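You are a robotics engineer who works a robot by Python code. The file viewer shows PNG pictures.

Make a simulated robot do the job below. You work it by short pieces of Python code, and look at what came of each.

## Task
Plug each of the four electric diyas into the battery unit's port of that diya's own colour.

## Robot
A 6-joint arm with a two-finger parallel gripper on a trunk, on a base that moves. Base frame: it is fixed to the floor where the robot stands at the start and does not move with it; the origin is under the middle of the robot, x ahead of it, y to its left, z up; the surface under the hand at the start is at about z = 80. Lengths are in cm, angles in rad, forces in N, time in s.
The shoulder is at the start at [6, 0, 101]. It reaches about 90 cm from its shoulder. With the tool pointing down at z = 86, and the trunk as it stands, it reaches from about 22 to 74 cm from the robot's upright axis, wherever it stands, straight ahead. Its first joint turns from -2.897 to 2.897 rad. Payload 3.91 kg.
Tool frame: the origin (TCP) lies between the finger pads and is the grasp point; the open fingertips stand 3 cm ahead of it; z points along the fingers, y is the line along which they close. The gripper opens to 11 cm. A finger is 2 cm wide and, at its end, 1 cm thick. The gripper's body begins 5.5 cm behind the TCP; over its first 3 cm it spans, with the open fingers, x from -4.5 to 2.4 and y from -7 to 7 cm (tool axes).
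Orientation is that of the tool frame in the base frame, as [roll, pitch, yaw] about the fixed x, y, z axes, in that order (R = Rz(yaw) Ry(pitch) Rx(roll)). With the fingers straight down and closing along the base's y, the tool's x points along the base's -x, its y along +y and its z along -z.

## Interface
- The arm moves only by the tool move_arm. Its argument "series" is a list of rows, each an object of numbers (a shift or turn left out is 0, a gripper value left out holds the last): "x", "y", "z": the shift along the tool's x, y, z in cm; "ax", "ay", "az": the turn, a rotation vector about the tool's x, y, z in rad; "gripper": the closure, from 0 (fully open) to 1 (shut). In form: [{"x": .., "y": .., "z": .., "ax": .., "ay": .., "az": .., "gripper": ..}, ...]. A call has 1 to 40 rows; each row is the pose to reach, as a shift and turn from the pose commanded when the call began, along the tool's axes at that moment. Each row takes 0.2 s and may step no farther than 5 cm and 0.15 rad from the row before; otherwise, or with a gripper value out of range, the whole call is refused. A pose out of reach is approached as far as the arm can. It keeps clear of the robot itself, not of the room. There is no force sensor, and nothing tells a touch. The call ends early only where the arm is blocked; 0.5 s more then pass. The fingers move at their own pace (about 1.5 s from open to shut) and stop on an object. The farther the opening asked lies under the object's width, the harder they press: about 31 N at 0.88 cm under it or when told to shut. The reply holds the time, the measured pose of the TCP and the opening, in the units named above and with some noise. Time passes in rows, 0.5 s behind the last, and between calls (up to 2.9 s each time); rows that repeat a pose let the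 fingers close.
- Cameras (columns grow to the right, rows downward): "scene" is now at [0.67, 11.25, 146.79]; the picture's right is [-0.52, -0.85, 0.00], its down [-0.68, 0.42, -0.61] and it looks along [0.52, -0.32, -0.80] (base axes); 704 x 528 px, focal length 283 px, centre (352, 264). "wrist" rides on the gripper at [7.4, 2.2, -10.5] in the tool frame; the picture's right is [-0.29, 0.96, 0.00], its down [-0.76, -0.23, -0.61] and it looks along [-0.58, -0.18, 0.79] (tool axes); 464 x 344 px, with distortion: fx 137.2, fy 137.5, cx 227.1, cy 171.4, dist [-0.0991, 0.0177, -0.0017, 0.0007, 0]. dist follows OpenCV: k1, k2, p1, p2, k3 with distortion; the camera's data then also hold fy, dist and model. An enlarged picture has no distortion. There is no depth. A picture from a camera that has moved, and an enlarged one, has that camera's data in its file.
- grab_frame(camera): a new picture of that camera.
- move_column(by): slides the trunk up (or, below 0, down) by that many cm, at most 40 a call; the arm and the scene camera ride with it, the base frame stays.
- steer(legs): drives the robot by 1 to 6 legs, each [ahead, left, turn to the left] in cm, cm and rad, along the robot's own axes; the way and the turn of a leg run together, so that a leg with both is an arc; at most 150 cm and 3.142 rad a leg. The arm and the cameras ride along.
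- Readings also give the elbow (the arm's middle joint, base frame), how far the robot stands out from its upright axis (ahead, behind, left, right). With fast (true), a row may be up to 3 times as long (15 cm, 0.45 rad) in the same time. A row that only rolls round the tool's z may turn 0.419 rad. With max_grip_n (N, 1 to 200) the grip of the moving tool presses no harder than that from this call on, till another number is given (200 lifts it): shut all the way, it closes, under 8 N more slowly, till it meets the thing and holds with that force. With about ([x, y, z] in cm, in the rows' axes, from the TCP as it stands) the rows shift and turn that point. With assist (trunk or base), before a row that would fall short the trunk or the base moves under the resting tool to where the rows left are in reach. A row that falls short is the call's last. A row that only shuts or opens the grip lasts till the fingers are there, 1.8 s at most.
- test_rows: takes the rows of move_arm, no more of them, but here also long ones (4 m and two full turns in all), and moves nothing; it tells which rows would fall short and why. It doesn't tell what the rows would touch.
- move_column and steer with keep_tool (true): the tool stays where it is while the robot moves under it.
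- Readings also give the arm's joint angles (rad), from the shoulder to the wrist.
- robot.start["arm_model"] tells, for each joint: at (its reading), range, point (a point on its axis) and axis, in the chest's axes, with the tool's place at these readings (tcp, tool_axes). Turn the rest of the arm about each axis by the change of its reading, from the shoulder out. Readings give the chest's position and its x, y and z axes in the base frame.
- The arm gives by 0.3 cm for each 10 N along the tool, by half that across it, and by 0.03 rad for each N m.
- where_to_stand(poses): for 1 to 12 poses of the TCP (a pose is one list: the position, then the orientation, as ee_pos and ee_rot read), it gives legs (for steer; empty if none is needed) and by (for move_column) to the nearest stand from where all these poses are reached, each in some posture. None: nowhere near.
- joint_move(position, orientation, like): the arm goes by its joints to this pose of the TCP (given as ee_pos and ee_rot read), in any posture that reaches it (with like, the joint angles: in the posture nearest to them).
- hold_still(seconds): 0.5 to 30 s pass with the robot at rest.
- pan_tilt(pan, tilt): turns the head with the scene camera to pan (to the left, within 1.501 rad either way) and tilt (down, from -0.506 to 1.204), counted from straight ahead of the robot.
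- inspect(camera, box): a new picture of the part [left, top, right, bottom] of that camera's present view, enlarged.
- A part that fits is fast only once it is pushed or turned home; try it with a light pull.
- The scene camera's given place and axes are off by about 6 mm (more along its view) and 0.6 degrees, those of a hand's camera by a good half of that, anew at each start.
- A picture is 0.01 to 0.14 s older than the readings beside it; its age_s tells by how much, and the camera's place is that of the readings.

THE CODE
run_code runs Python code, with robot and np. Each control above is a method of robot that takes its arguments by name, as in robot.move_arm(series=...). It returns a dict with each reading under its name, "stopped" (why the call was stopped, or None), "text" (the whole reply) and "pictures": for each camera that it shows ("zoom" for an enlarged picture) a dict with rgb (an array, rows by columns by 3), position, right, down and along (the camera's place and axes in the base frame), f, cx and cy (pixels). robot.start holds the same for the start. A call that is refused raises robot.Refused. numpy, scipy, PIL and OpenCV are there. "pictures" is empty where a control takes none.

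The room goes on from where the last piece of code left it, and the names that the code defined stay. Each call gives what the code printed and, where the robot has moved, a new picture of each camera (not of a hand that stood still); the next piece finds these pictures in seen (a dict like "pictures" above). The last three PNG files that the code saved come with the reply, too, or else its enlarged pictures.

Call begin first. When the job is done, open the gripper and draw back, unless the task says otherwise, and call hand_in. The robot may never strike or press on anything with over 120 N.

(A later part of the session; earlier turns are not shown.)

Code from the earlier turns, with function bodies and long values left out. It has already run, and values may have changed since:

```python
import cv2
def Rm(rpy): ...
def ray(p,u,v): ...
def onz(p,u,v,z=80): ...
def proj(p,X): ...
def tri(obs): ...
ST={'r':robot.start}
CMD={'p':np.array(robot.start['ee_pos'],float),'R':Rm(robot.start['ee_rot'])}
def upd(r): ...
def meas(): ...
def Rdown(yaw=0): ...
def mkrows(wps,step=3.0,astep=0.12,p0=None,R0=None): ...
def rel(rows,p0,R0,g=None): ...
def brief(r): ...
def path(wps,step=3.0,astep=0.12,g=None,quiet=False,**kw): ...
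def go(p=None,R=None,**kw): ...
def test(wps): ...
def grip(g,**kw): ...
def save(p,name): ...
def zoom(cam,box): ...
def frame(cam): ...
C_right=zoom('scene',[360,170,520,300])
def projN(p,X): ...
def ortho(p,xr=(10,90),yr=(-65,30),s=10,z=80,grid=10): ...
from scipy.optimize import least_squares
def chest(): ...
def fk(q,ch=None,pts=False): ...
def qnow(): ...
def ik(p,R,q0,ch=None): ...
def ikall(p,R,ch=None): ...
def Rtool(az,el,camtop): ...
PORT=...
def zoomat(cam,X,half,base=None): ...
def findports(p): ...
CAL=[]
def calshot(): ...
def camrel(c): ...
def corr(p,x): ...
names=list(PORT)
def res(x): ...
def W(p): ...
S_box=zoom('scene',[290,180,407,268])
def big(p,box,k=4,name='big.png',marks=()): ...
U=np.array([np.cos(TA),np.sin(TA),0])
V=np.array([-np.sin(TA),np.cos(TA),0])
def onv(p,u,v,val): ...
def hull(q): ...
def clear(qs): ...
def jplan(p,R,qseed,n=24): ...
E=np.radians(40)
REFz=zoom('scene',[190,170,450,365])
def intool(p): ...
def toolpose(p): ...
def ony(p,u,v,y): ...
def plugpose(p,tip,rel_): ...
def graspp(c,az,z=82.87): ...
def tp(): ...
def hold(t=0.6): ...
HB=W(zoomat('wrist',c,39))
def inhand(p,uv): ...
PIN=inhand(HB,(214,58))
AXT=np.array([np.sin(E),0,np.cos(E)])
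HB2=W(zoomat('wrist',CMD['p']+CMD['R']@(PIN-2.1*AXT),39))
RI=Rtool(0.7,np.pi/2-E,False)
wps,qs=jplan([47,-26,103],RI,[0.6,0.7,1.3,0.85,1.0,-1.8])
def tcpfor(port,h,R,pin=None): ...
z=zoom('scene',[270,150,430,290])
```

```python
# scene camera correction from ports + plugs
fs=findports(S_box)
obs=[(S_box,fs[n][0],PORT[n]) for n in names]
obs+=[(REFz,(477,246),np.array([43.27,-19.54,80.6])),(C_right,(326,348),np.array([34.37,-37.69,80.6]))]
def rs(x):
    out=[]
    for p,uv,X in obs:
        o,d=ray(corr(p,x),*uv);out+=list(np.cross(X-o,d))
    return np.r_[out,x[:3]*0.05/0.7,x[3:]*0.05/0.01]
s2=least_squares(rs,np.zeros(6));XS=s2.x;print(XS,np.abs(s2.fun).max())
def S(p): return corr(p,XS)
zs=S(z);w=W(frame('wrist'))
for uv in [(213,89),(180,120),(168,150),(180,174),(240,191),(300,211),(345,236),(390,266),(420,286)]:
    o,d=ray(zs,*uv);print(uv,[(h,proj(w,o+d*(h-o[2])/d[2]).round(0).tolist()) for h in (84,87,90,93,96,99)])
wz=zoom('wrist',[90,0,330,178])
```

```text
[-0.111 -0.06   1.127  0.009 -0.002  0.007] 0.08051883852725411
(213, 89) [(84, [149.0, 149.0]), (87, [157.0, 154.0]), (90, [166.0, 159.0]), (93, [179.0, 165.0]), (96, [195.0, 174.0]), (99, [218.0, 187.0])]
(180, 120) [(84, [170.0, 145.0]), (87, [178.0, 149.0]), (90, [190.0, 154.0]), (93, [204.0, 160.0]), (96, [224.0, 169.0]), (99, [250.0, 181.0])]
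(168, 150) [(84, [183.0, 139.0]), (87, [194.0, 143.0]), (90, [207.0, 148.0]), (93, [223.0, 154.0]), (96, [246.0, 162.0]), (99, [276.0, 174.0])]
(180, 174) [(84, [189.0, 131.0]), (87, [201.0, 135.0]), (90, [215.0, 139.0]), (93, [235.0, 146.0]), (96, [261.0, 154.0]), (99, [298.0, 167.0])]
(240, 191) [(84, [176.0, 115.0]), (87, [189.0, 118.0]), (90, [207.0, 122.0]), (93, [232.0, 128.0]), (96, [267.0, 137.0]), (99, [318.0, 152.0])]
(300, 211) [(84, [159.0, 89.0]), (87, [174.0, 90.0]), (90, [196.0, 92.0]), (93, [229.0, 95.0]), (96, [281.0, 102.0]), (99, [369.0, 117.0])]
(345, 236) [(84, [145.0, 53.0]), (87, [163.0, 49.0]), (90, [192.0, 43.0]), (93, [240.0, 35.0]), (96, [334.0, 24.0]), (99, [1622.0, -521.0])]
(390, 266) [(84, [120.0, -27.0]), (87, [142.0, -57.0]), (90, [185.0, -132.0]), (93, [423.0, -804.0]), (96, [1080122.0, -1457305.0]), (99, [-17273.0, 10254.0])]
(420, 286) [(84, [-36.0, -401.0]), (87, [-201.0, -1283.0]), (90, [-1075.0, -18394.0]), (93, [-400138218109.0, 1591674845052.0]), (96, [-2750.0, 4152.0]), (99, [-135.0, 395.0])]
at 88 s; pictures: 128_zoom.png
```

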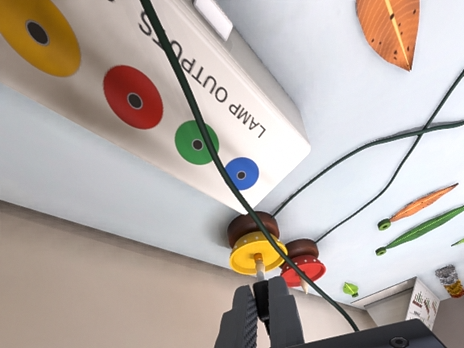

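```python
r=path([(tcpfor('blue',7,RI)-3*U,RI),(tcpfor('blue',2.0,RI)-3*U,RI),(tcpfor('blue',1.5,RI),RI)],step=1.0);hold(1)
z=zoom('scene',[285,170,402,270])
wz=W(zoomat('wrist',PORT['blue']+[0,0,1.5],39))
tpp,tR=toolpose(wz);print('pin',tpp+tR@PIN,'port',PORT['blue'],'axis',tR@AXT)
big(wz,(100,60,360,300),3,'g1.png',[proj(intool(wz),PIN),proj(wz,PORT['blue']),proj(wz,PORT['green'])]);save(z,'z.png')
```

```text
t 90.5 pos [59.94, -17.08, 90.26] rot [-3.139, 0.694, -2.439] w 1.19 q [0.527, 0.827, 0.0, 1.353, 0.873, 0.904, -1.77] stop None
pin [ 61.62  -15.649  86.333] port [ 61.703 -15.472  84.605] axis [-0.    -0.005 -1.   ]
at 91 s; pictures: scene, wrist, g1.png, z.png
```

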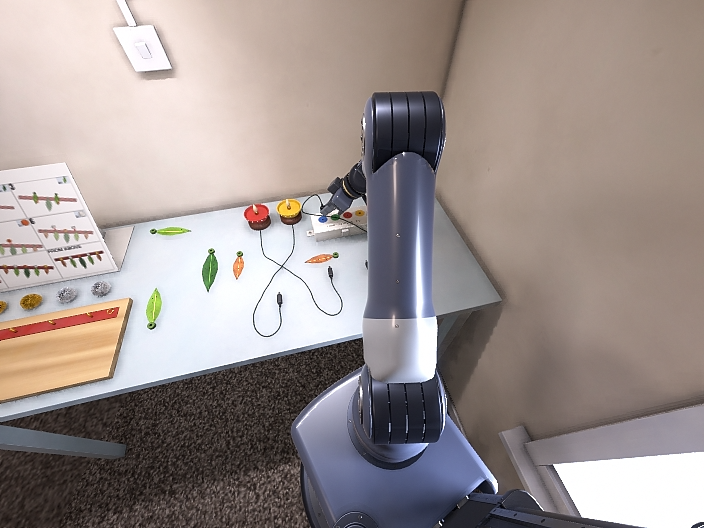

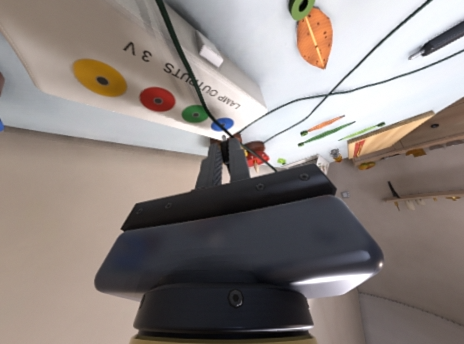

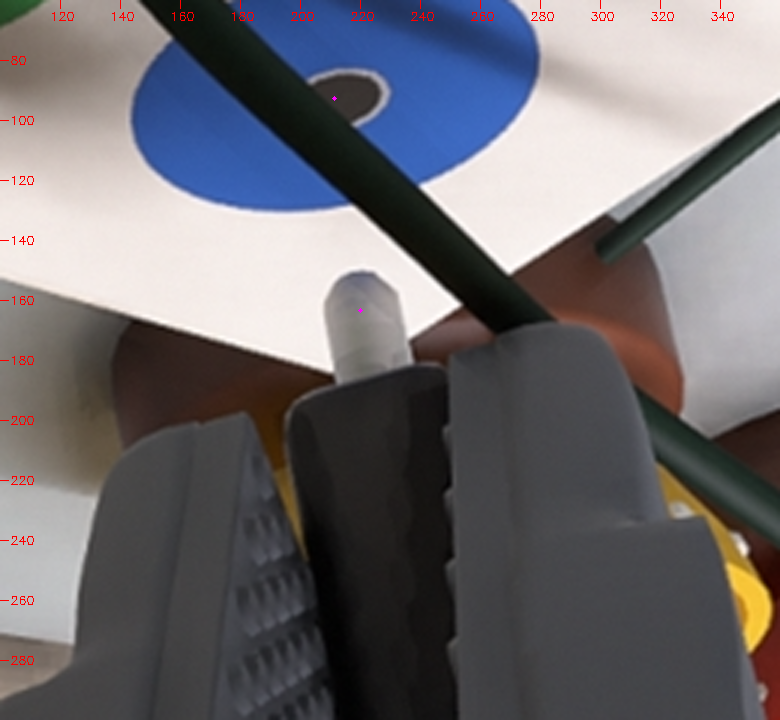

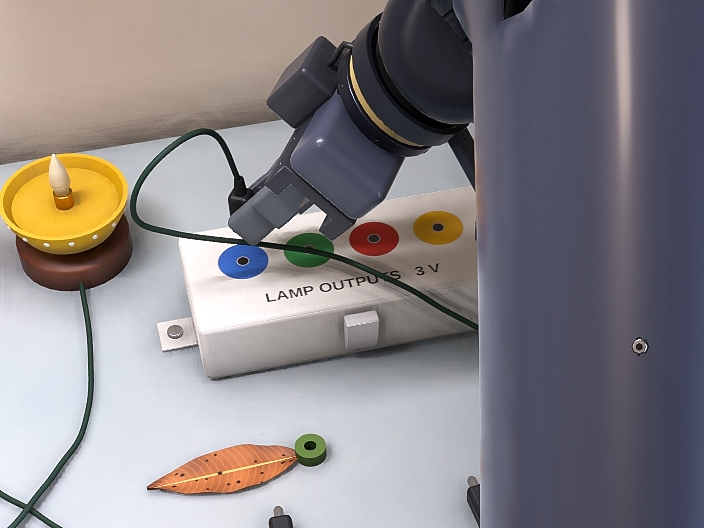

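```python
def pinnow():
    a,R=tp();return a+R@PIN
def servo(port,h,n=5,tol=0.04,off=np.zeros(3)):
    tgt=PORT[port]+[0,0,h+0.25]+off
    for i in range(n):
        e=tgt-pinnow();print('err',e)
        if np.abs(e[:2]).max()<tol and abs(e[2])<0.1: break
        go(CMD['p']+e*0.9,step=0.4,quiet=True);hold(0.5)
def look(port,name='g1.png'):
    wz=W(zoomat('wrist',PORT[port]+[0,0,1.0],39));tpp,tR=toolpose(wz);pn=tpp+tR@PIN
    print('pin-port',pn-PORT[port],'cmd-meas',CMD['p']-tpp,'axis',tR@AXT)
    big(wz,(130,80,330,260),4,name,[proj(intool(wz),PIN),proj(wz,PORT[port]),proj(wz,[pn[0],pn[1],PORT[port][2]])]);return wz
servo('blue',0.3)
wz=look('blue');z=S(zoomat('scene',PORT['blue'],30));save(z,'z.png')
```

```text
err [ 0.083  0.178 -1.178]
err [ 0.047 -0.011 -0.067]
err [-0.047 -0.157 -0.097]
err [ 0.089 -0.007 -0.093]
err [ 0.089 -0.007 -0.093]
pin-port [ 0.091 -0.199  0.371] cmd-meas [ 0.141  0.171 -0.005] axis [-0.001 -0.006 -1.   ]
at 97 s; pictures: scene, wrist, g1.png, z.png
```

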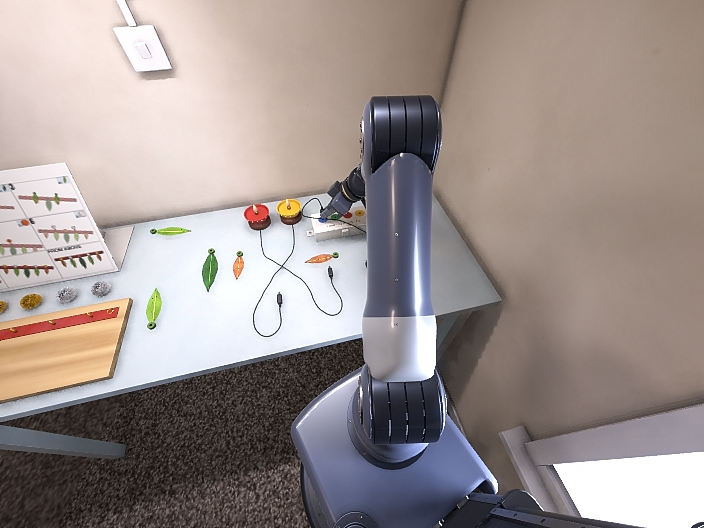

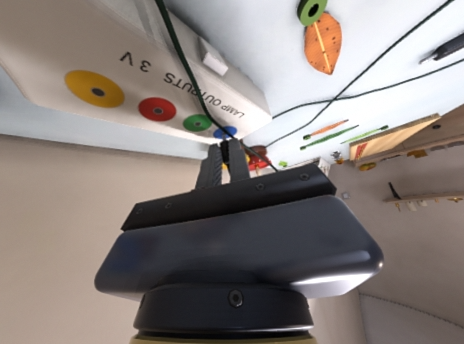

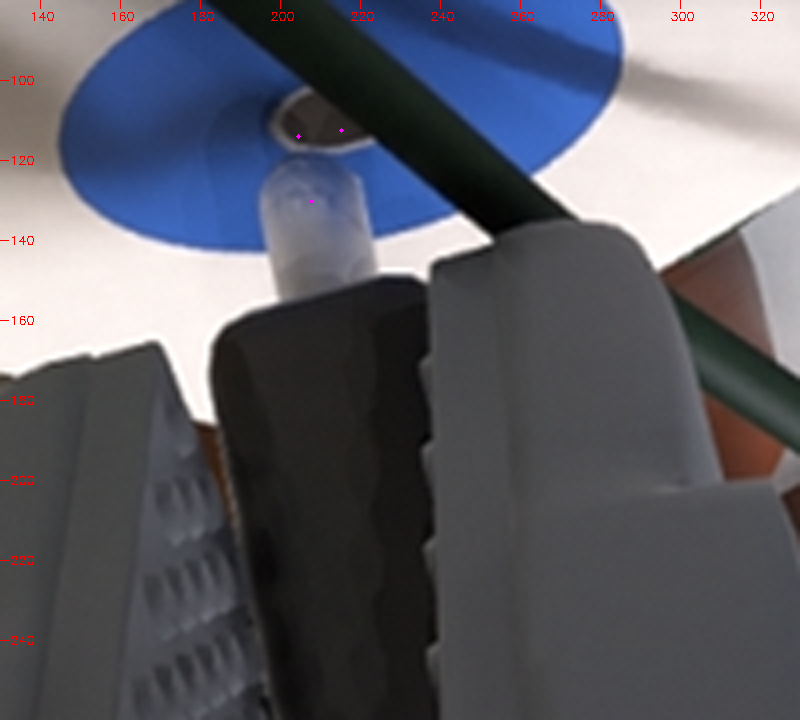

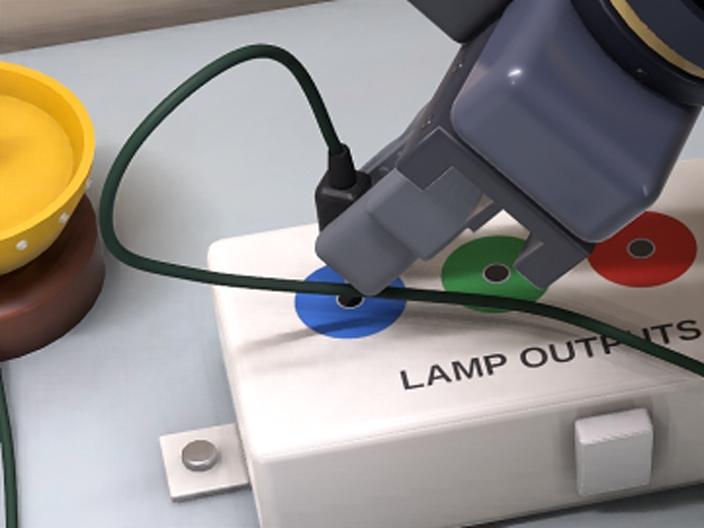

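```python
from scipy.ndimage import map_coordinates
HUE={'blue':(100,128),'green':(50,88),'red':(168,189),'yellow':(12,33)}
def rimpts(p,n,rad=1.42,span=0.45,N=72):
    im=p['rgb'].astype('f4');H,Wd=im.shape[:2];out=[]
    rs_=np.linspace(rad-span,rad+span,61)
    for t in np.linspace(0,2*np.pi,N,endpoint=False):
        X=PORT[n]+rs_[:,None]*np.array([np.cos(t),np.sin(t),0]);u,v=projN(p,X)
        if u.min()<1 or v.min()<1 or u.max()>Wd-2 or v.max()>H-2: continue
        c=np.stack([map_coordinates(im[...,k],[v-0.5,u-0.5],order=1) for k in range(3)],-1)
        a,b=c[:6].mean(0),c[-6:].mean(0)
        h,s_,v_=cv2.cvtColor(np.uint8([[a]]),cv2.COLOR_RGB2HSV)[0,0].astype(int);hb,sb,vb=cv2.cvtColor(np.uint8([[b]]),cv2.COLOR_RGB2HSV)[0,0].astype(int)
        if n=='red' and h<20:h+=180
        if not(HUE[n][0]<=h<=HUE[n][1] and s_>90 and sb<70 and vb>95): continue
        d=b-a;w_=(c-a)@d/(d@d)
        if np.linalg.norm(c-a-w_[:,None]*d,axis=1).max()>30 or w_.min()<-0.2 or w_.max()>1.25: continue
        i=np.where((w_[:-1]<0.5)&(w_[1:]>=0.5))[0]
        if len(i)!=1: continue
        i=i[0];f=(0.5-w_[i])/(w_[i+1]-w_[i]);out.append((u[i]+f*(u[i+1]-u[i]),v[i]+f*(v[i+1]-v[i])))
    return np.array(out).reshape(-1,2)
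def raysN(p,uv):
    d=p['along']+((uv[:,0]-p['cx'])/p['f'])[:,None]*p['right']+((uv[:,1]-p['cy'])/p['f'])[:,None]*p['down'];return d
RAD=1.40
def fitcam(pics,fitrad=False,verbose=True):
    x=np.zeros(7)
    for it in range(2):
        data=[]
        for p in pics:
            pc=corr(p,x[:6])
            for n in names:
                uv=rimpts(pc,n,RAD,0.5 if it==0 else 0.3)
                if len(uv)>=6:data.append((p,n,uv))
        def f(x):
            o=[]
            for p,n,uv in data:
                q=corr(p,x[:6]);d=raysN(q,uv);P=q['position']+d*((PORT[n][2]-q['position'][2])/d[:,2])[:,None]
                e=P-PORT[n];e=PORT[n]+e/np.linalg.norm(e,axis=1)[:,None]*(RAD+x[6]);u,v=projN(q,e)
                o.append(np.hypot(u-uv[:,0],v-uv[:,1])*np.sign(np.linalg.norm(P-PORT[n],axis=1)-RAD-x[6]))
            return np.r_[np.concatenate(o),x[:3]/0.15*2,x[3:6]/0.003*2,x[6]*(1 if fitrad else 1e3)]
        so=least_squares(f,x,loss='soft_l1',f_scale=1.0,x_scale=[.1,.1,.1,.003,.003,.003,.02]);x=so.x
    if verbose:print('fit',x,[(n,len(uv)) for p,n,uv in data],'rms px',np.sqrt(np.mean(so.fun[:-7]**2)).round(2))
    return x
for c_ in CAL: fitcam([W(c_['z'])],True)
```

```text
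fit [ 0.022 -0.058  0.086  0.     0.    -0.     0.067] [('blue', 72), ('green', 72), ('red', 72), ('yellow', 72)] rms px 0.09
fit [-0.022  0.057 -0.121 -0.002  0.    -0.001  0.066] [('blue', 67), ('green', 72), ('red', 72), ('yellow', 72)] rms px 0.11
fit [-0.032 -0.003 -0.027 -0.    -0.001  0.     0.068] [('blue', 70), ('green', 72), ('red', 72), ('yellow', 72)] rms px 0.12
fit [ 0.04   0.016  0.02  -0.001  0.001  0.001  0.066] [('blue', 33), ('green', 72), ('red', 66), ('yellow', 72)] rms px 0.15
fit [-0.055 -0.015 -0.099 -0.001 -0.     0.002  0.062] [('blue', 43), ('green', 72), ('red', 69), ('yellow', 72)] rms px 0.16
fit [ 0.041 -0.036 -0.009  0.     0.001 -0.001  0.061] [('blue', 46), ('green', 72), ('red', 57), ('yellow', 72)] rms px 0.09
fit [-0.031 -0.096  0.121 -0.    -0.001  0.     0.065] [('blue', 25), ('green', 72), ('red', 66), ('yellow', 72)] rms px 0.14
at 97 s; pictures: none, as the robot has not moved
```

```python
RAD=1.465
def pinvis(port,show=True,name='g1.png'):
    b=W(frame('wrist'))
    uv=np.array([proj(b,PORT[n]) for n in names])
    z1=W(zoomat('wrist',PORT[port]+[0,0,1.0],39,b))
    cu=(uv[:,0].min()+uv[:,0].max())/2-8;half=max(50,(uv[:,0].max()-uv[:,0].min())/2+35);cv_=uv[:,1].mean()
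    half=min(half,cu,464-cu);hv=min(half*0.74,cv_)
    z2=W(zoom('wrist',[cu-half,cv_-hv,cu+half,cv_+hv]))
    z2['position']=z1['position'];z2['right'],z2['down'],z2['along']=z1['right'],z1['down'],z1['along']
    x=fitcam([z1,z2],verbose=show);wz=corr(z1,x[:6]);tpp,tR=toolpose(wz);pn=tpp+tR@PIN
    print('pin end - port',pn-PORT[port]-[0,0,0.25],'cmd-meas',CMD['p']-tpp)
    if show: big(wz,(130,80,330,260),4,name,[proj(intool(wz),PIN),proj(wz,PORT[port]),proj(wz,[pn[0],pn[1],PORT[port][2]])])
    return pn-PORT[port]-[0,0,0.25],wz
e,wz=pinvis('blue')
```

```text
fit [-0.095  0.106 -0.104 -0.002  0.004  0.004  0.002] [('blue', 44), ('green', 27), ('blue', 56), ('green', 52), ('red', 69), ('yellow', 72)] rms px 0.28
pin end - port [ 0.054 -0.263  0.264] cmd-meas [ 0.172  0.259 -0.142]
at 97 s; pictures: g1.png
```

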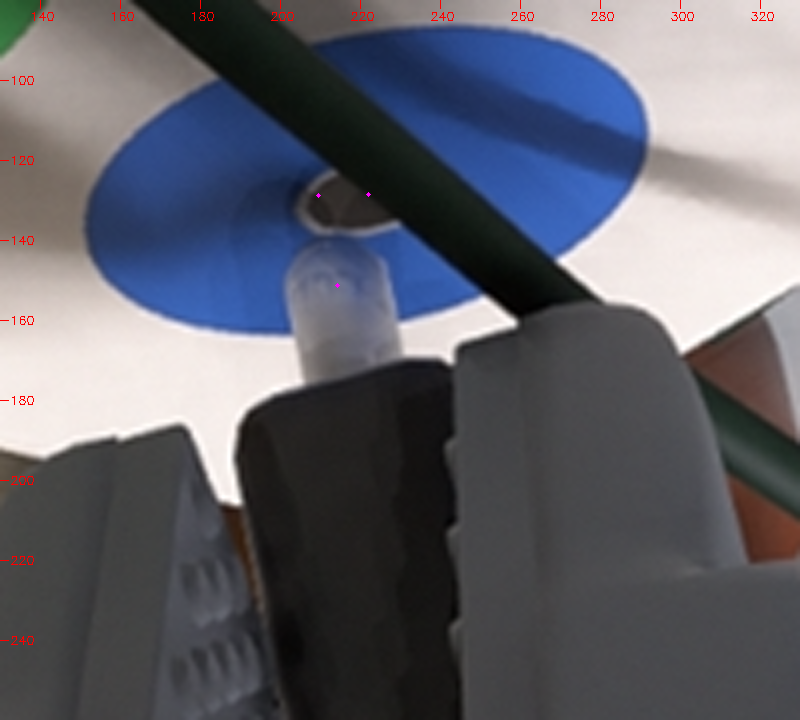

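```python
def vservo(port,h,n=6,tol=0.045,gain=0.85):
    for i in range(n):
        e,wz=pinvis(port,show=False);d=np.array([0,0,h])-e
        if np.abs(d[:2]).max()<tol and abs(d[2])<0.12: break
        go(CMD['p']+d*gain,step=0.4,quiet=True);hold(0.6)
    return e
vservo('blue',0.25)
e,wz=pinvis('blue')
```

```text
pin end - port [ 0.054 -0.263  0.265] cmd-meas [ 0.172  0.26  -0.143]
pin end - port [-0.068 -0.043  0.192] cmd-meas [ 0.253  0.261 -0.081]
pin end - port [ 0.004 -0.02   0.239] cmd-meas [ 0.232  0.274 -0.081]
fit [-0.144 -0.073 -0.255 -0.002  0.003  0.005  0.002] [('blue', 38), ('green', 31), ('blue', 52), ('green', 50), ('red', 72), ('yellow', 72)] rms px 0.29
pin end - port [ 0.004 -0.02   0.239] cmd-meas [ 0.232  0.274 -0.081]
at 99 s; pictures: scene, wrist, g1.png
```

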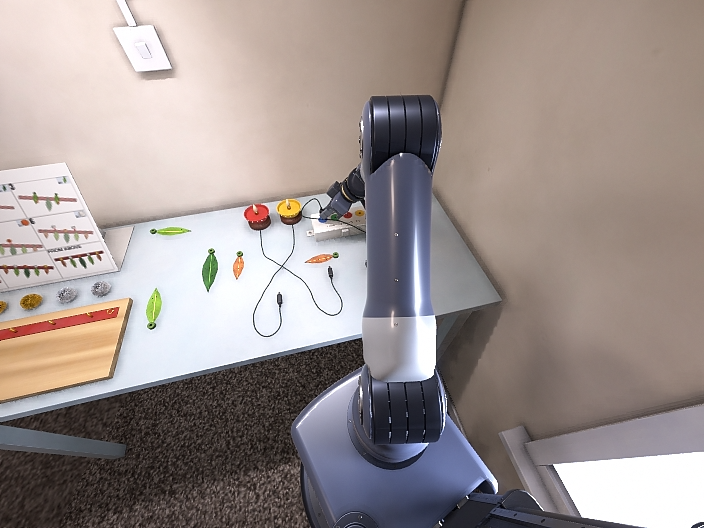

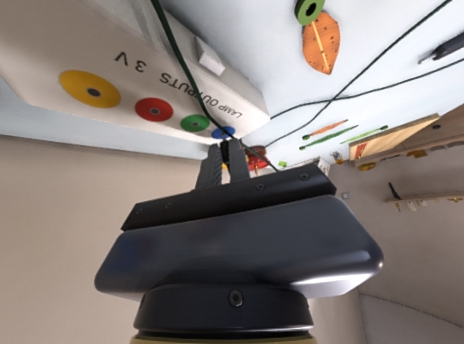

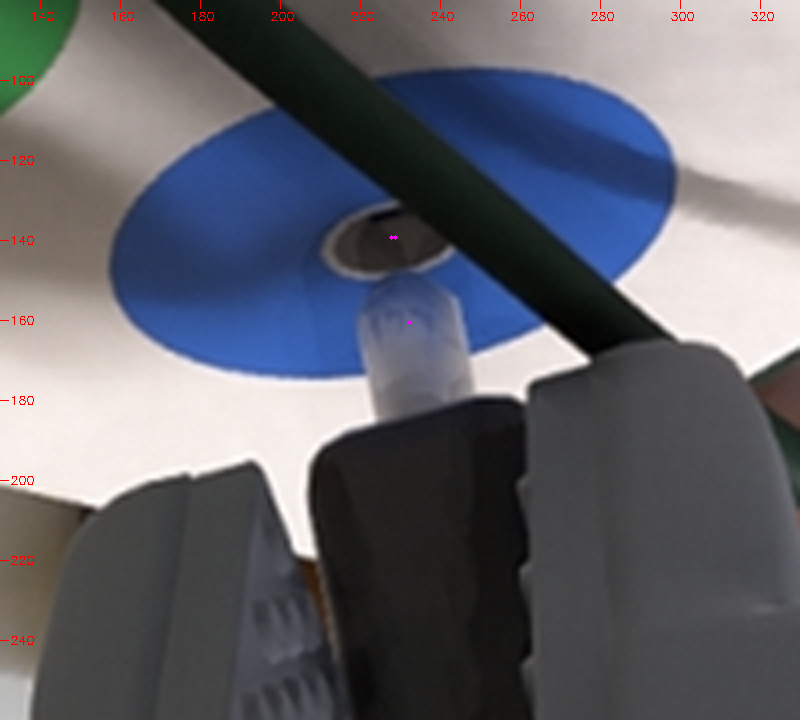

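```python
go(CMD['p']+[0,0,-0.6],step=0.15);hold(0.6)
e,wz=pinvis('blue')
```

```text
t 100.2 pos [60.08, -16.71, 88.45] rot [-3.139, 0.694, -2.439] w 1.19 q [0.52, 0.864, 0.0, 1.354, 0.899, 0.876, -1.805] stop None
fit [-0.11   0.062 -0.066 -0.001  0.003  0.003  0.003] [('blue', 26), ('green', 30), ('blue', 39), ('green', 56), ('red', 68), ('yellow', 68)] rms px 0.31
pin end - port [-0.022 -0.024 -0.217] cmd-meas [ 0.26   0.281 -0.223]
at 101 s; pictures: scene, wrist, g1.png
```

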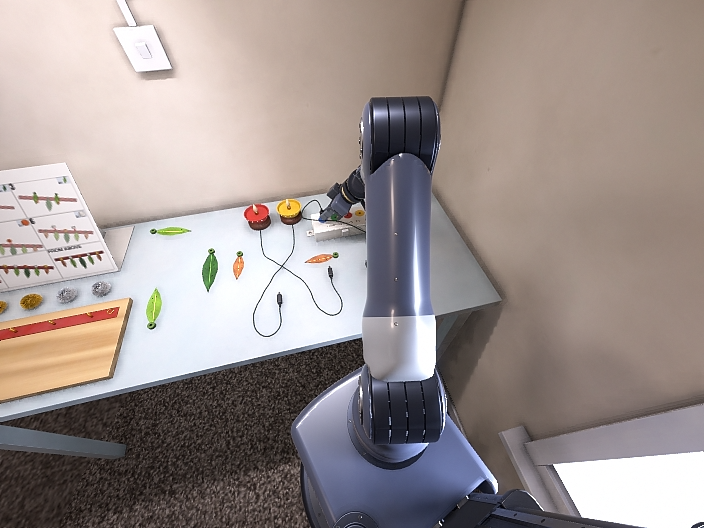

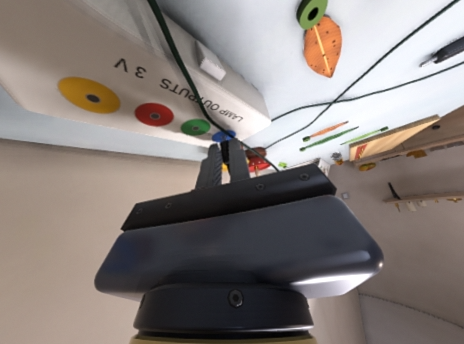

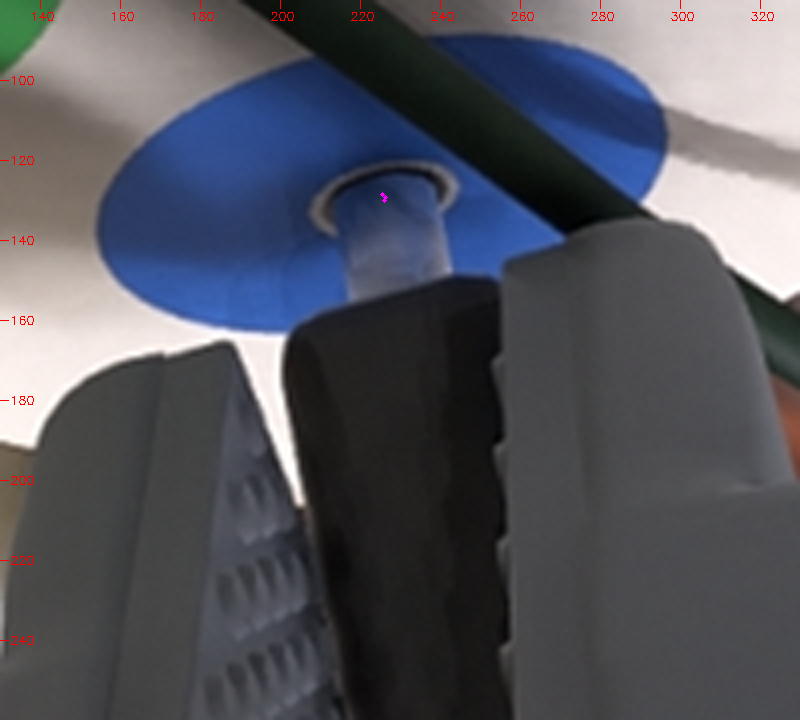

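```python
for dz in (0.35,0.3):
    go(CMD['p']+[0,0,-dz],step=0.12,quiet=True);hold(0.6)
    e,wz=pinvis('blue',show=(dz==0.3))
```

```text
pin end - port [-0.026 -0.023 -0.386] cmd-meas [ 0.292  0.299 -0.385]
fit [-0.029  0.111 -0.218 -0.004  0.003  0.004  0.004] [('blue', 24), ('green', 27), ('blue', 28), ('green', 56), ('red', 69), ('yellow', 72)] rms px 0.61
pin end - port [-0.022 -0.029 -0.518] cmd-meas [ 0.293  0.321 -0.546]
at 104 s; pictures: scene, wrist, g1.png
```

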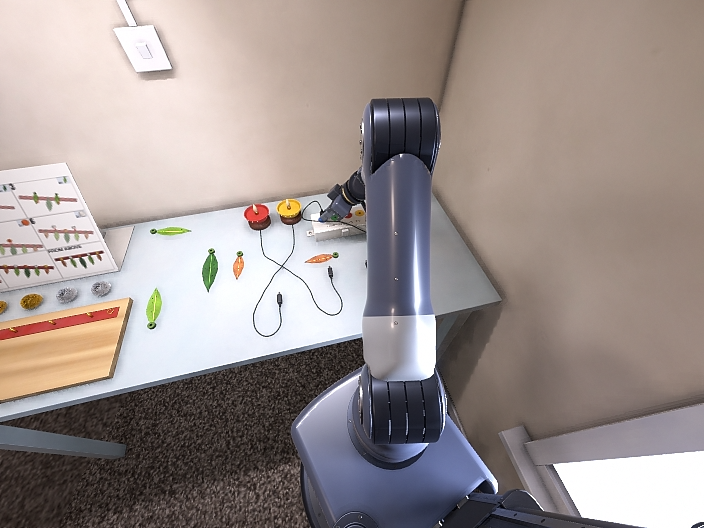

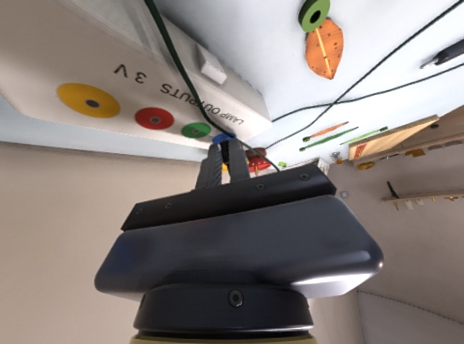

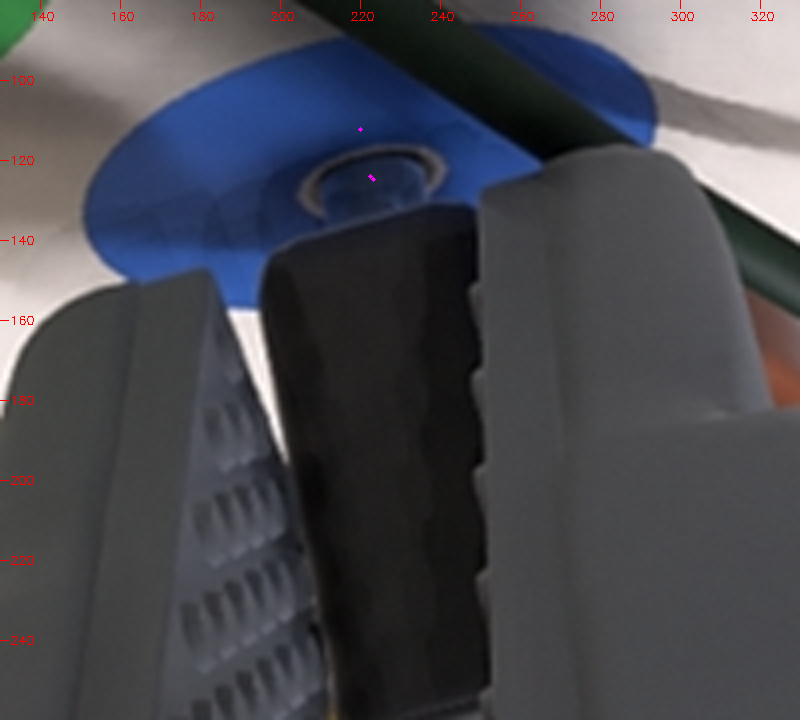

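```python
for i in range(2):
    go(CMD['p']+[0,0,-0.3],step=0.1,quiet=True);hold(0.6)
    e,wz=pinvis('blue',show=(i==1))
brief(ST['r'])
```

```text
pin end - port [-0.025 -0.023 -0.914] cmd-meas [ 0.289  0.312 -0.453]
fit [-0.046 -0.073 -0.264 -0.003  0.004  0.004  0.002] [('blue', 8), ('green', 22), ('blue', 10), ('green', 50), ('red', 72), ('yellow', 72)] rms px 0.31
pin end - port [-0.02  -0.024 -0.928] cmd-meas [ 0.307  0.313 -0.728]
t 106.5 pos [60.07, -16.81, 87.77] rot [-3.137, 0.709, -2.438] w 1.19 q [0.525, 0.88, 0.0, 1.36, 0.929, 0.869, -1.841] stop None
at 107 s; pictures: scene, wrist, g1.png
```

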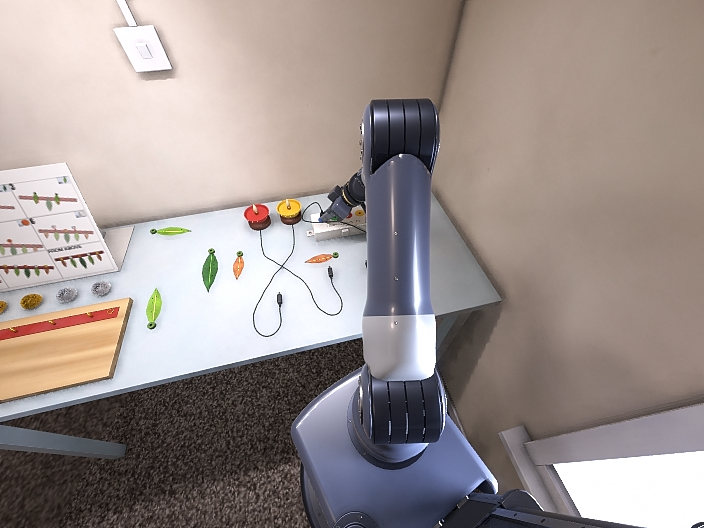

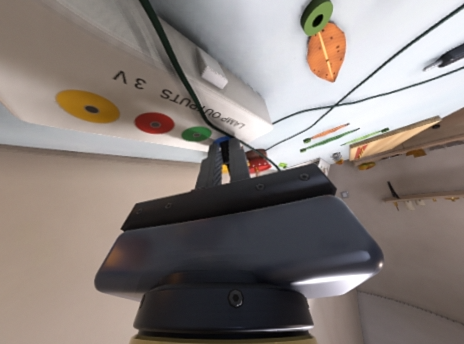

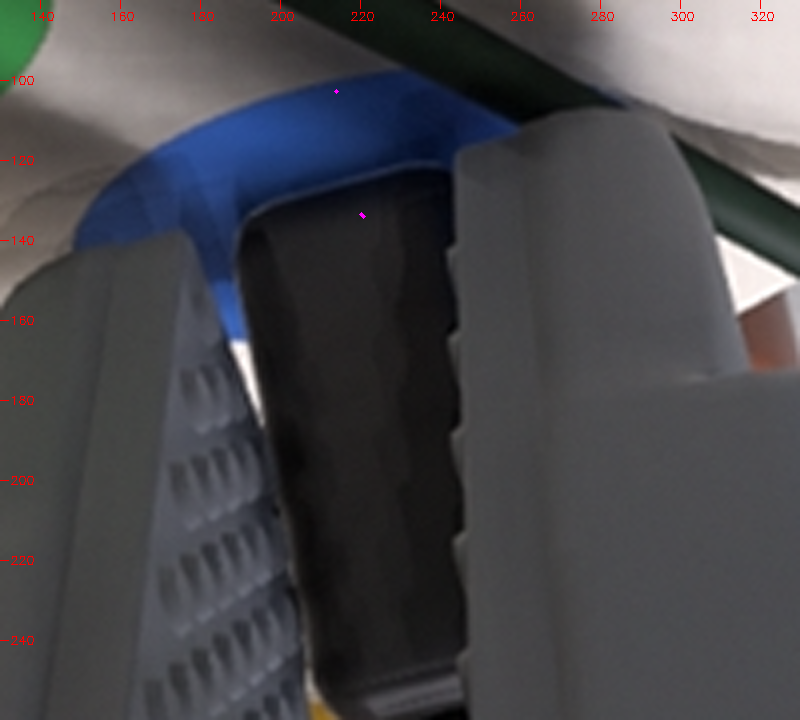

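```python
go(CMD['p']+[0,0,0.65],step=0.2,quiet=True);hold(0.6);e,wz=pinvis('blue',show=False)
go(CMD['p']+[0,0,0.2],step=0.2,quiet=True);hold(0.6);e,wz=pinvis('blue',show=False)
go(CMD['p']+[0,0,-0.3],step=0.2,quiet=True);hold(0.6);e,wz=pinvis('blue',show=False)
if e[2]<-0.85:
    grip(0.78);hold(0.5)
    go(CMD['p']-4*CMD['R'][:,2],step=0.8);hold()
    wz=W(zoomat('wrist',PORT['blue']+[0,0,1.5],45))
    go(CMD['p']-5*CMD['R'][:,2]+[0,0,4],step=1.5);hold()
    z=zoom('scene',[270,170,430,290])
```

```text
pin end - port [-0.027 -0.026 -0.924] cmd-meas [ 0.263  0.299 -0.112]
pin end - port [-0.028 -0.026 -0.924] cmd-meas [0.244 0.284 0.074]
pin end - port [-0.033 -0.023 -0.919] cmd-meas [ 0.259  0.294 -0.223]
t 111.1 pos [60.24, -16.85, 87.64] rot [3.14, 0.692, -2.44] w 2.38 q [0.52, 0.88, 0.0, 1.349, 0.902, 0.873, -1.812] stop None
t 113.4 pos [58.27, -18.33, 90.89] rot [3.14, 0.692, -2.44] w 2.39 q [0.567, 0.806, 0.0, 1.375, 0.864, 0.934, -1.796] stop None
t 115.7 pos [55.59, -20.37, 98.78] rot [3.14, 0.692, -2.44] w 2.39 q [0.63, 0.66, 0.0, 1.354, 0.778, 1.087, -1.693] stop None
at 116 s; pictures: scene, wrist, 217_zoom.png, 223_zoom.png, 226_zoom.png
```

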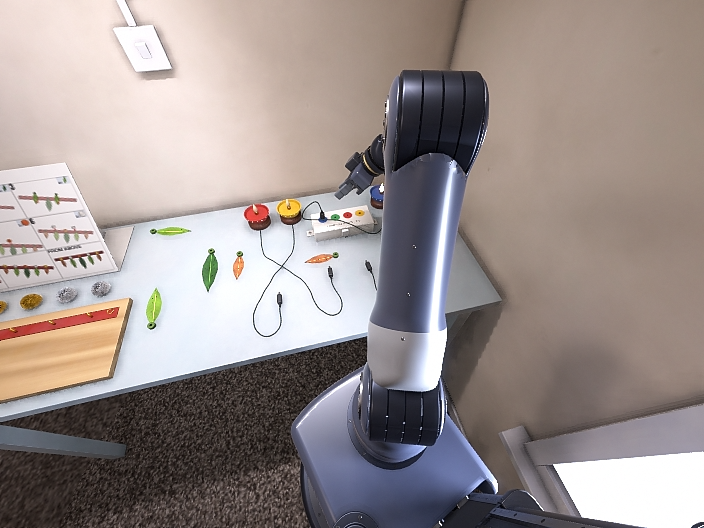

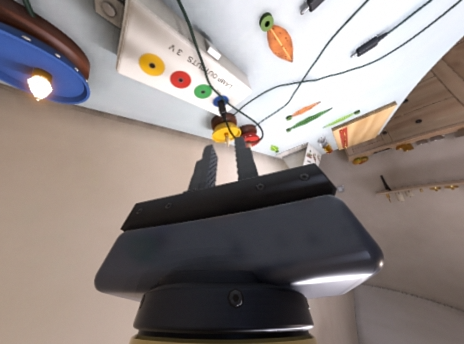

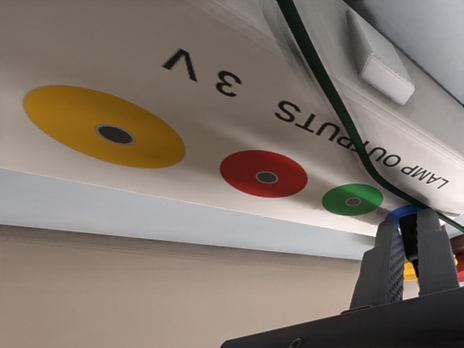

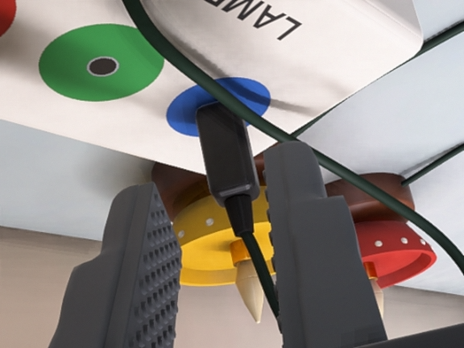

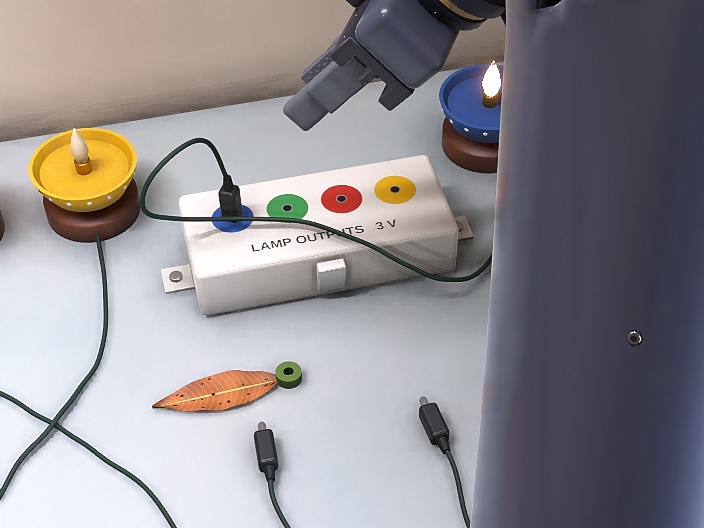

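```python
go([48,-24,103],step=2.5,g=0.7)
c=np.array([41.2,-19.05,80.6]);az=-0.237
gp,gR=graspp(c,az)
wps,qs=jplan(gp+[0,0,12],gR,[0.74,0.5,2.27,2.3,0.7,0.3])
r=path(wps,step=3,astep=0.13)
r=go(gp+[-0.8,0.2,4],step=1.5);hold()
Bz=W(zoomat('wrist',c,39))
big(Bz,(120,40,340,310),3,'g1.png',[proj(Bz,c+t*np.array([np.cos(az),np.sin(az),0])) for t in(-2.35,0,2.35)]);
```

```text
t 117.5 pos [48.01, -23.99, 103.08] rot [3.14, 0.694, -2.44] w 3.3 q [0.794, 0.518, 0.0, 1.431, 0.742, 1.236, -1.766] stop None
err 0.0 q [0.692 0.247 2.267 2.061 0.391 0.742] {'right': np.float64(12.3), 'back': np.float64(20.2), 'z': np.float64(92.9)}
t 128.5 pos [39.2, -18.7, 94.84] rot [3.137, -0.876, -0.232] w 3.3 q [0.696, 0.251, 0.0, 2.267, 2.068, 0.398, 0.73] stop None
t 130.1 pos [38.34, -18.43, 86.8] rot [3.136, -0.876, -0.229] w 3.3 q [0.712, 0.571, 0.0, 2.32, 2.531, 0.66, 0.182] stop None
at 131 s; pictures: scene, wrist, g1.png
```

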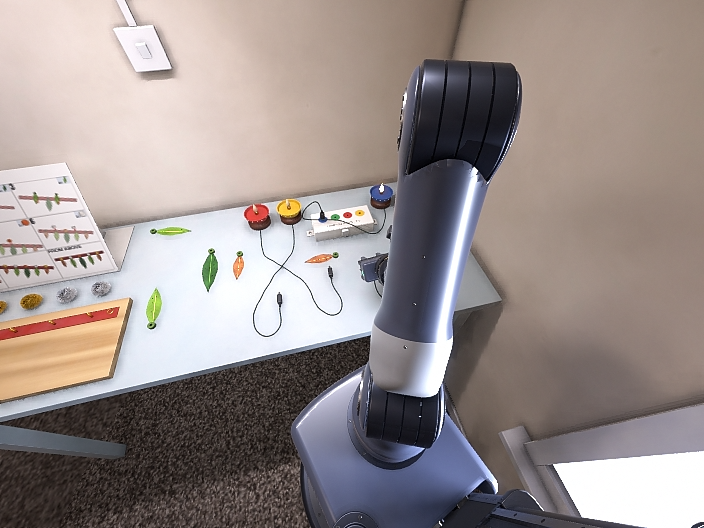

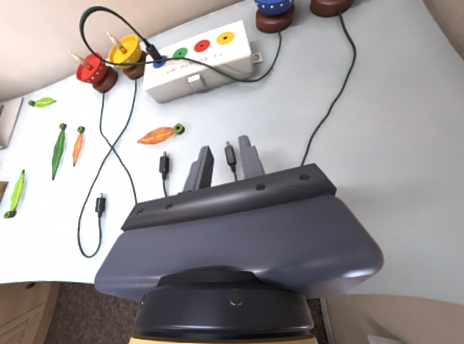

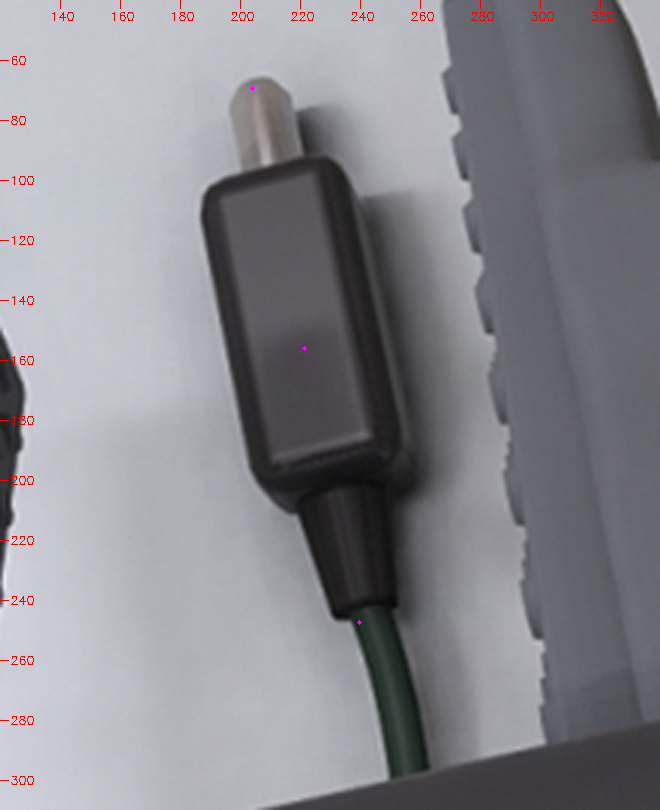

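```python
def pick(c,az):
    gp,gR=graspp(c,az)
    go(gp+[0,0,1.5],gR,step=1.2,quiet=True);hold()
    a=(tp()[0]+meas()[0])/2;d=gp+[0,0,1.5]-a;print('corr',d)
    go(gp+d*[0.6,0.6,0.3],gR,step=0.6,quiet=True);hold();print(tp()[0],meas()[0],gp)
    grip(0.85);grip(1.0);hold()
    H=W(zoomat('wrist',CMD['p']+CMD['R']@(np.array([0.82,0,4.487])-2.1*AXT),39))
    big(H,(100,20,360,330),3,'g1.png',[proj(intool(H),[0.82,-0.017,4.487])]);return H
c,az=plugpose(Bz,(206,66),(241.5,244))
HG=pick(c,az)
```

```text
centre [ 41.257 -19.131  80.6  ] az -0.24 len 4.7
corr [0.052 0.253 0.057]
[ 39.248 -18.799  82.968] [ 39.28 -18.67  82.92] [ 39.314 -18.656  82.87 ]
t 134.5 pos [39.31, -18.55, 82.83] rot [3.139, -0.874, -0.237] w 1.67 q [0.689, 0.749, 0.0, 2.283, 2.651, 0.777, 0.063] stop None
t 135.1 pos [39.23, -18.61, 82.96] rot [3.139, -0.874, -0.237] w 1.2 q [0.689, 0.745, 0.0, 2.283, 2.649, 0.773, 0.066] stop None
at 136 s; pictures: scene, wrist, g1.png
```

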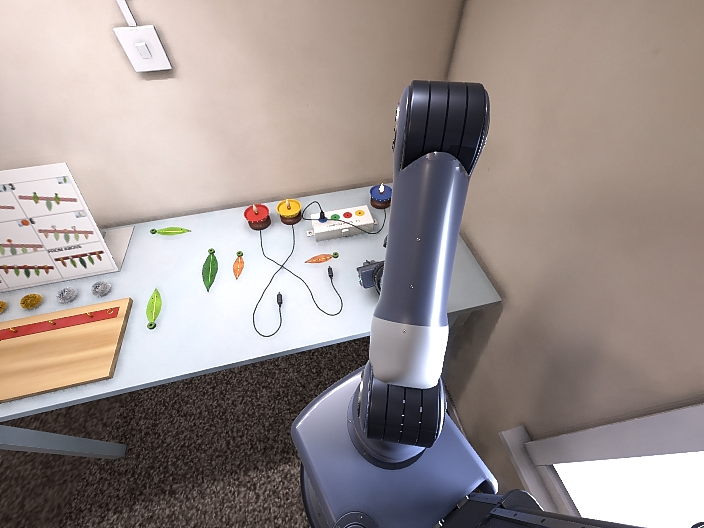

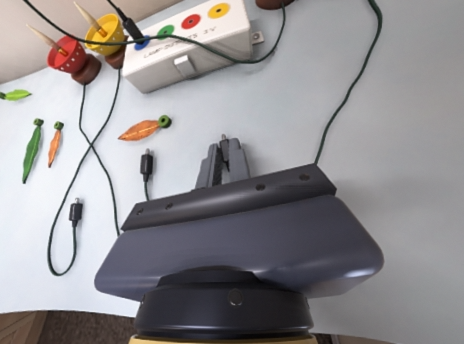

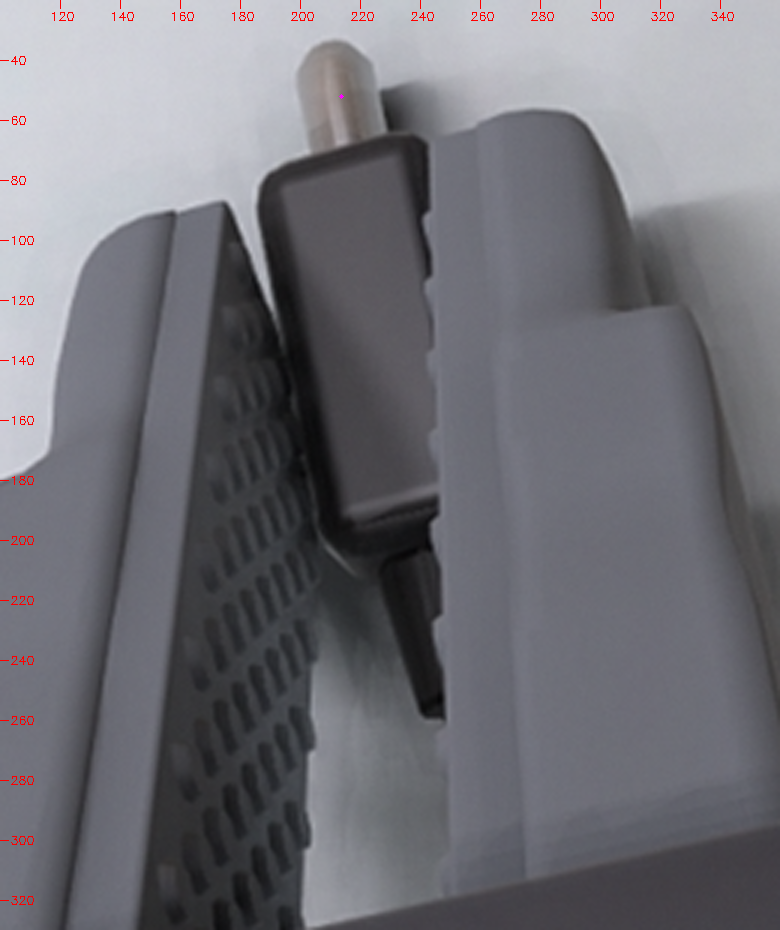

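```python
UPT=np.array([np.cos(E),0,-np.sin(E)])
PINB=PIN.copy();H0=PINB@UPT-0.03;print(H0)
def pinfrom(H,uv,dh=0):
    o,d=ray(intool(H),*uv);X=o+d*(H0+dh-o@UPT)/(d@UPT);print('PIN',X,'mid plane',ony(intool(H),*uv,0));return X
PIN=pinfrom(HG,(211.7,46.5))
go(CMD['p']+[0,0,3],step=1.0,quiet=True)
go([39,-23,95],step=2.0)
wps,qs=jplan([46,-28,103],RI,[0.6,0.7,1.3,0.85,1.0,-1.8])
r=path(wps,step=3,astep=0.13);hold(1)
z=zoom('scene',[280,130,480,320])
```

```text
-2.285547731239884
PIN [ 0.89  -0.037  4.616] mid plane [0.99  0.    4.362]
t 138.5 pos [38.91, -23.18, 95.02] rot [3.139, -0.874, -0.237] w 1.2 q [0.834, 0.302, 0.0, 2.182, 1.827, 0.457, 0.876] stop None
err 0.0 q [ 0.881  0.558  1.372  0.729  1.304 -1.816] {'right': np.float64(7.8), 'back': np.float64(20.9), 'z': np.float64(93.1)}
t 149.3 pos [45.97, -28.12, 103.09] rot [3.138, 0.699, -2.446] w 1.2 q [0.885, 0.562, 0.0, 1.368, 0.728, 1.307, -1.815] stop None
at 150 s; pictures: scene, wrist, 253_zoom.png
```

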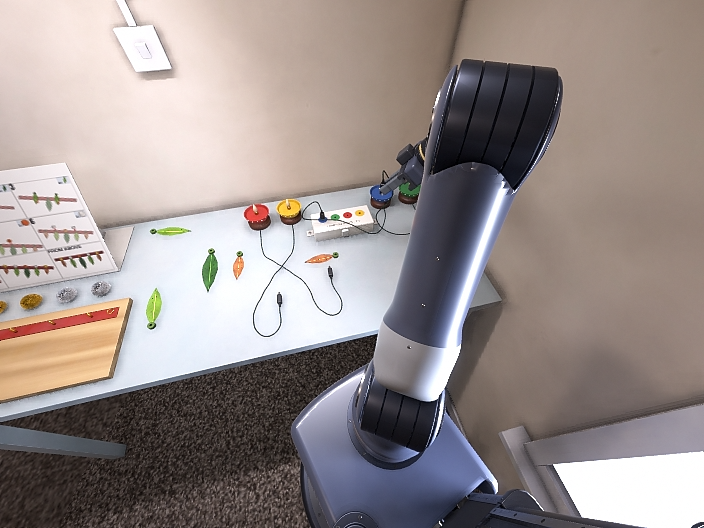

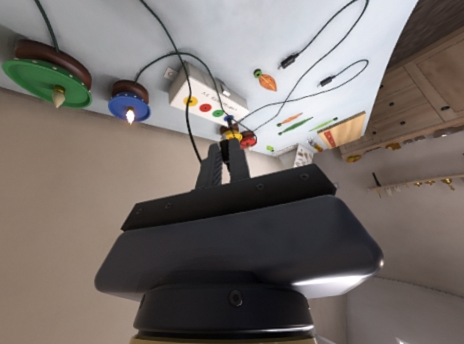

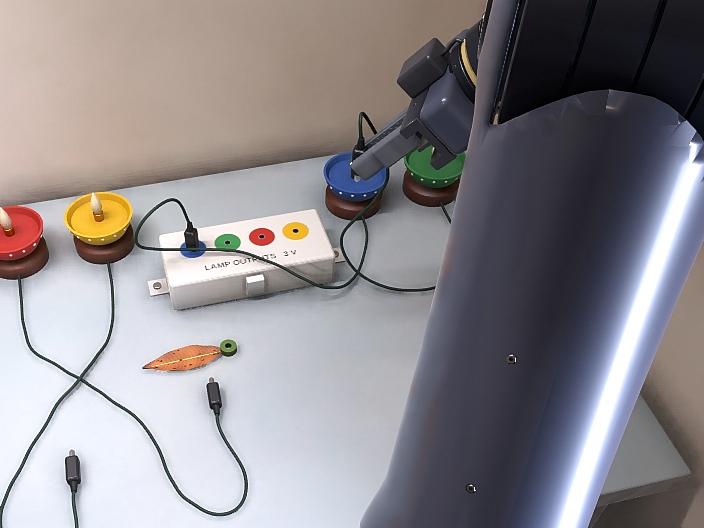

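```python
r=go(tcpfor('green',8,RI),RI,step=1.5);hold(1)
z=zoom('scene',[280,150,420,270])
```

```text
t 153.5 pos [58.6, -20.67, 96.98] rot [3.137, 0.698, -2.448] w 1.2 q [0.602, 0.745, 0.0, 1.267, 0.787, 1.068, -1.672] stop None
at 155 s; pictures: scene, wrist, 257_zoom.png
```

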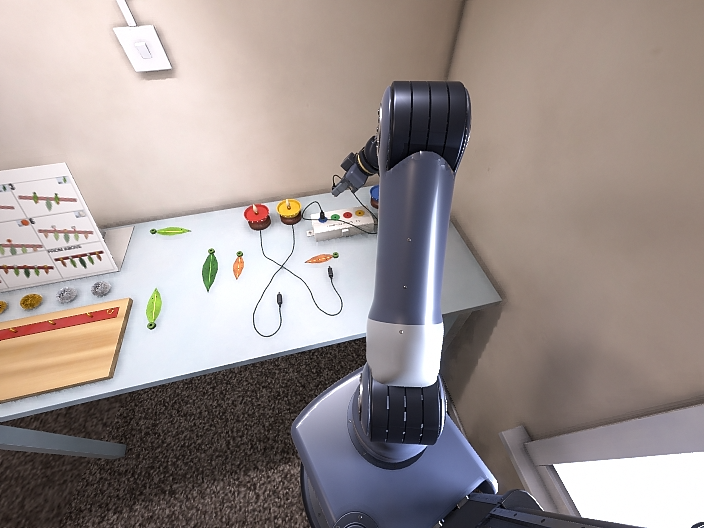

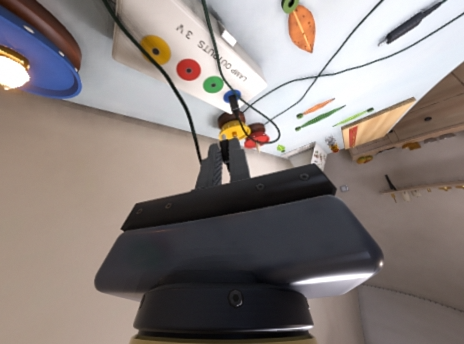

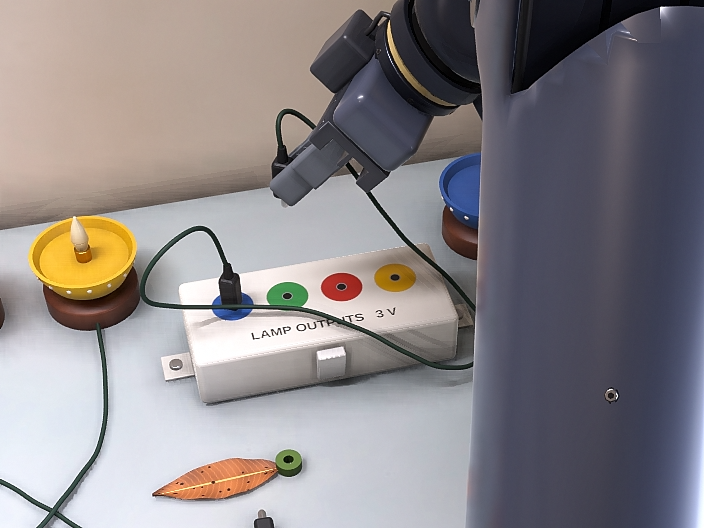

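```python
r=path([(tcpfor('green',7,RI)+3*U-1*V,RI),(tcpfor('green',2.5,RI)+3*U-1*V,RI),(tcpfor('green',1.2,RI)+[0.2,0.25,0],RI)],step=1.0);hold(1)
e,wz=pinvis('green')
z=zoom('scene',[285,170,402,270]);save(z,'z.png')
```

```text
t 157.5 pos [58.82, -20.43, 90.05] rot [3.137, 0.698, -2.448] w 1.2 q [0.597, 0.853, 0.0, 1.314, 0.859, 0.958, -1.801] stop None
fit [-0.105  0.003 -0.078 -0.002  0.001  0.003  0.001] [('blue', 33), ('green', 58), ('red', 41), ('blue', 38), ('green', 58), ('red', 72), ('yellow', 69)] rms px 0.25
pin end - port [-0.003  0.06   1.208] cmd-meas [ 0.198  0.211 -0.003]
at 159 s; pictures: scene, wrist, g1.png, z.png
```

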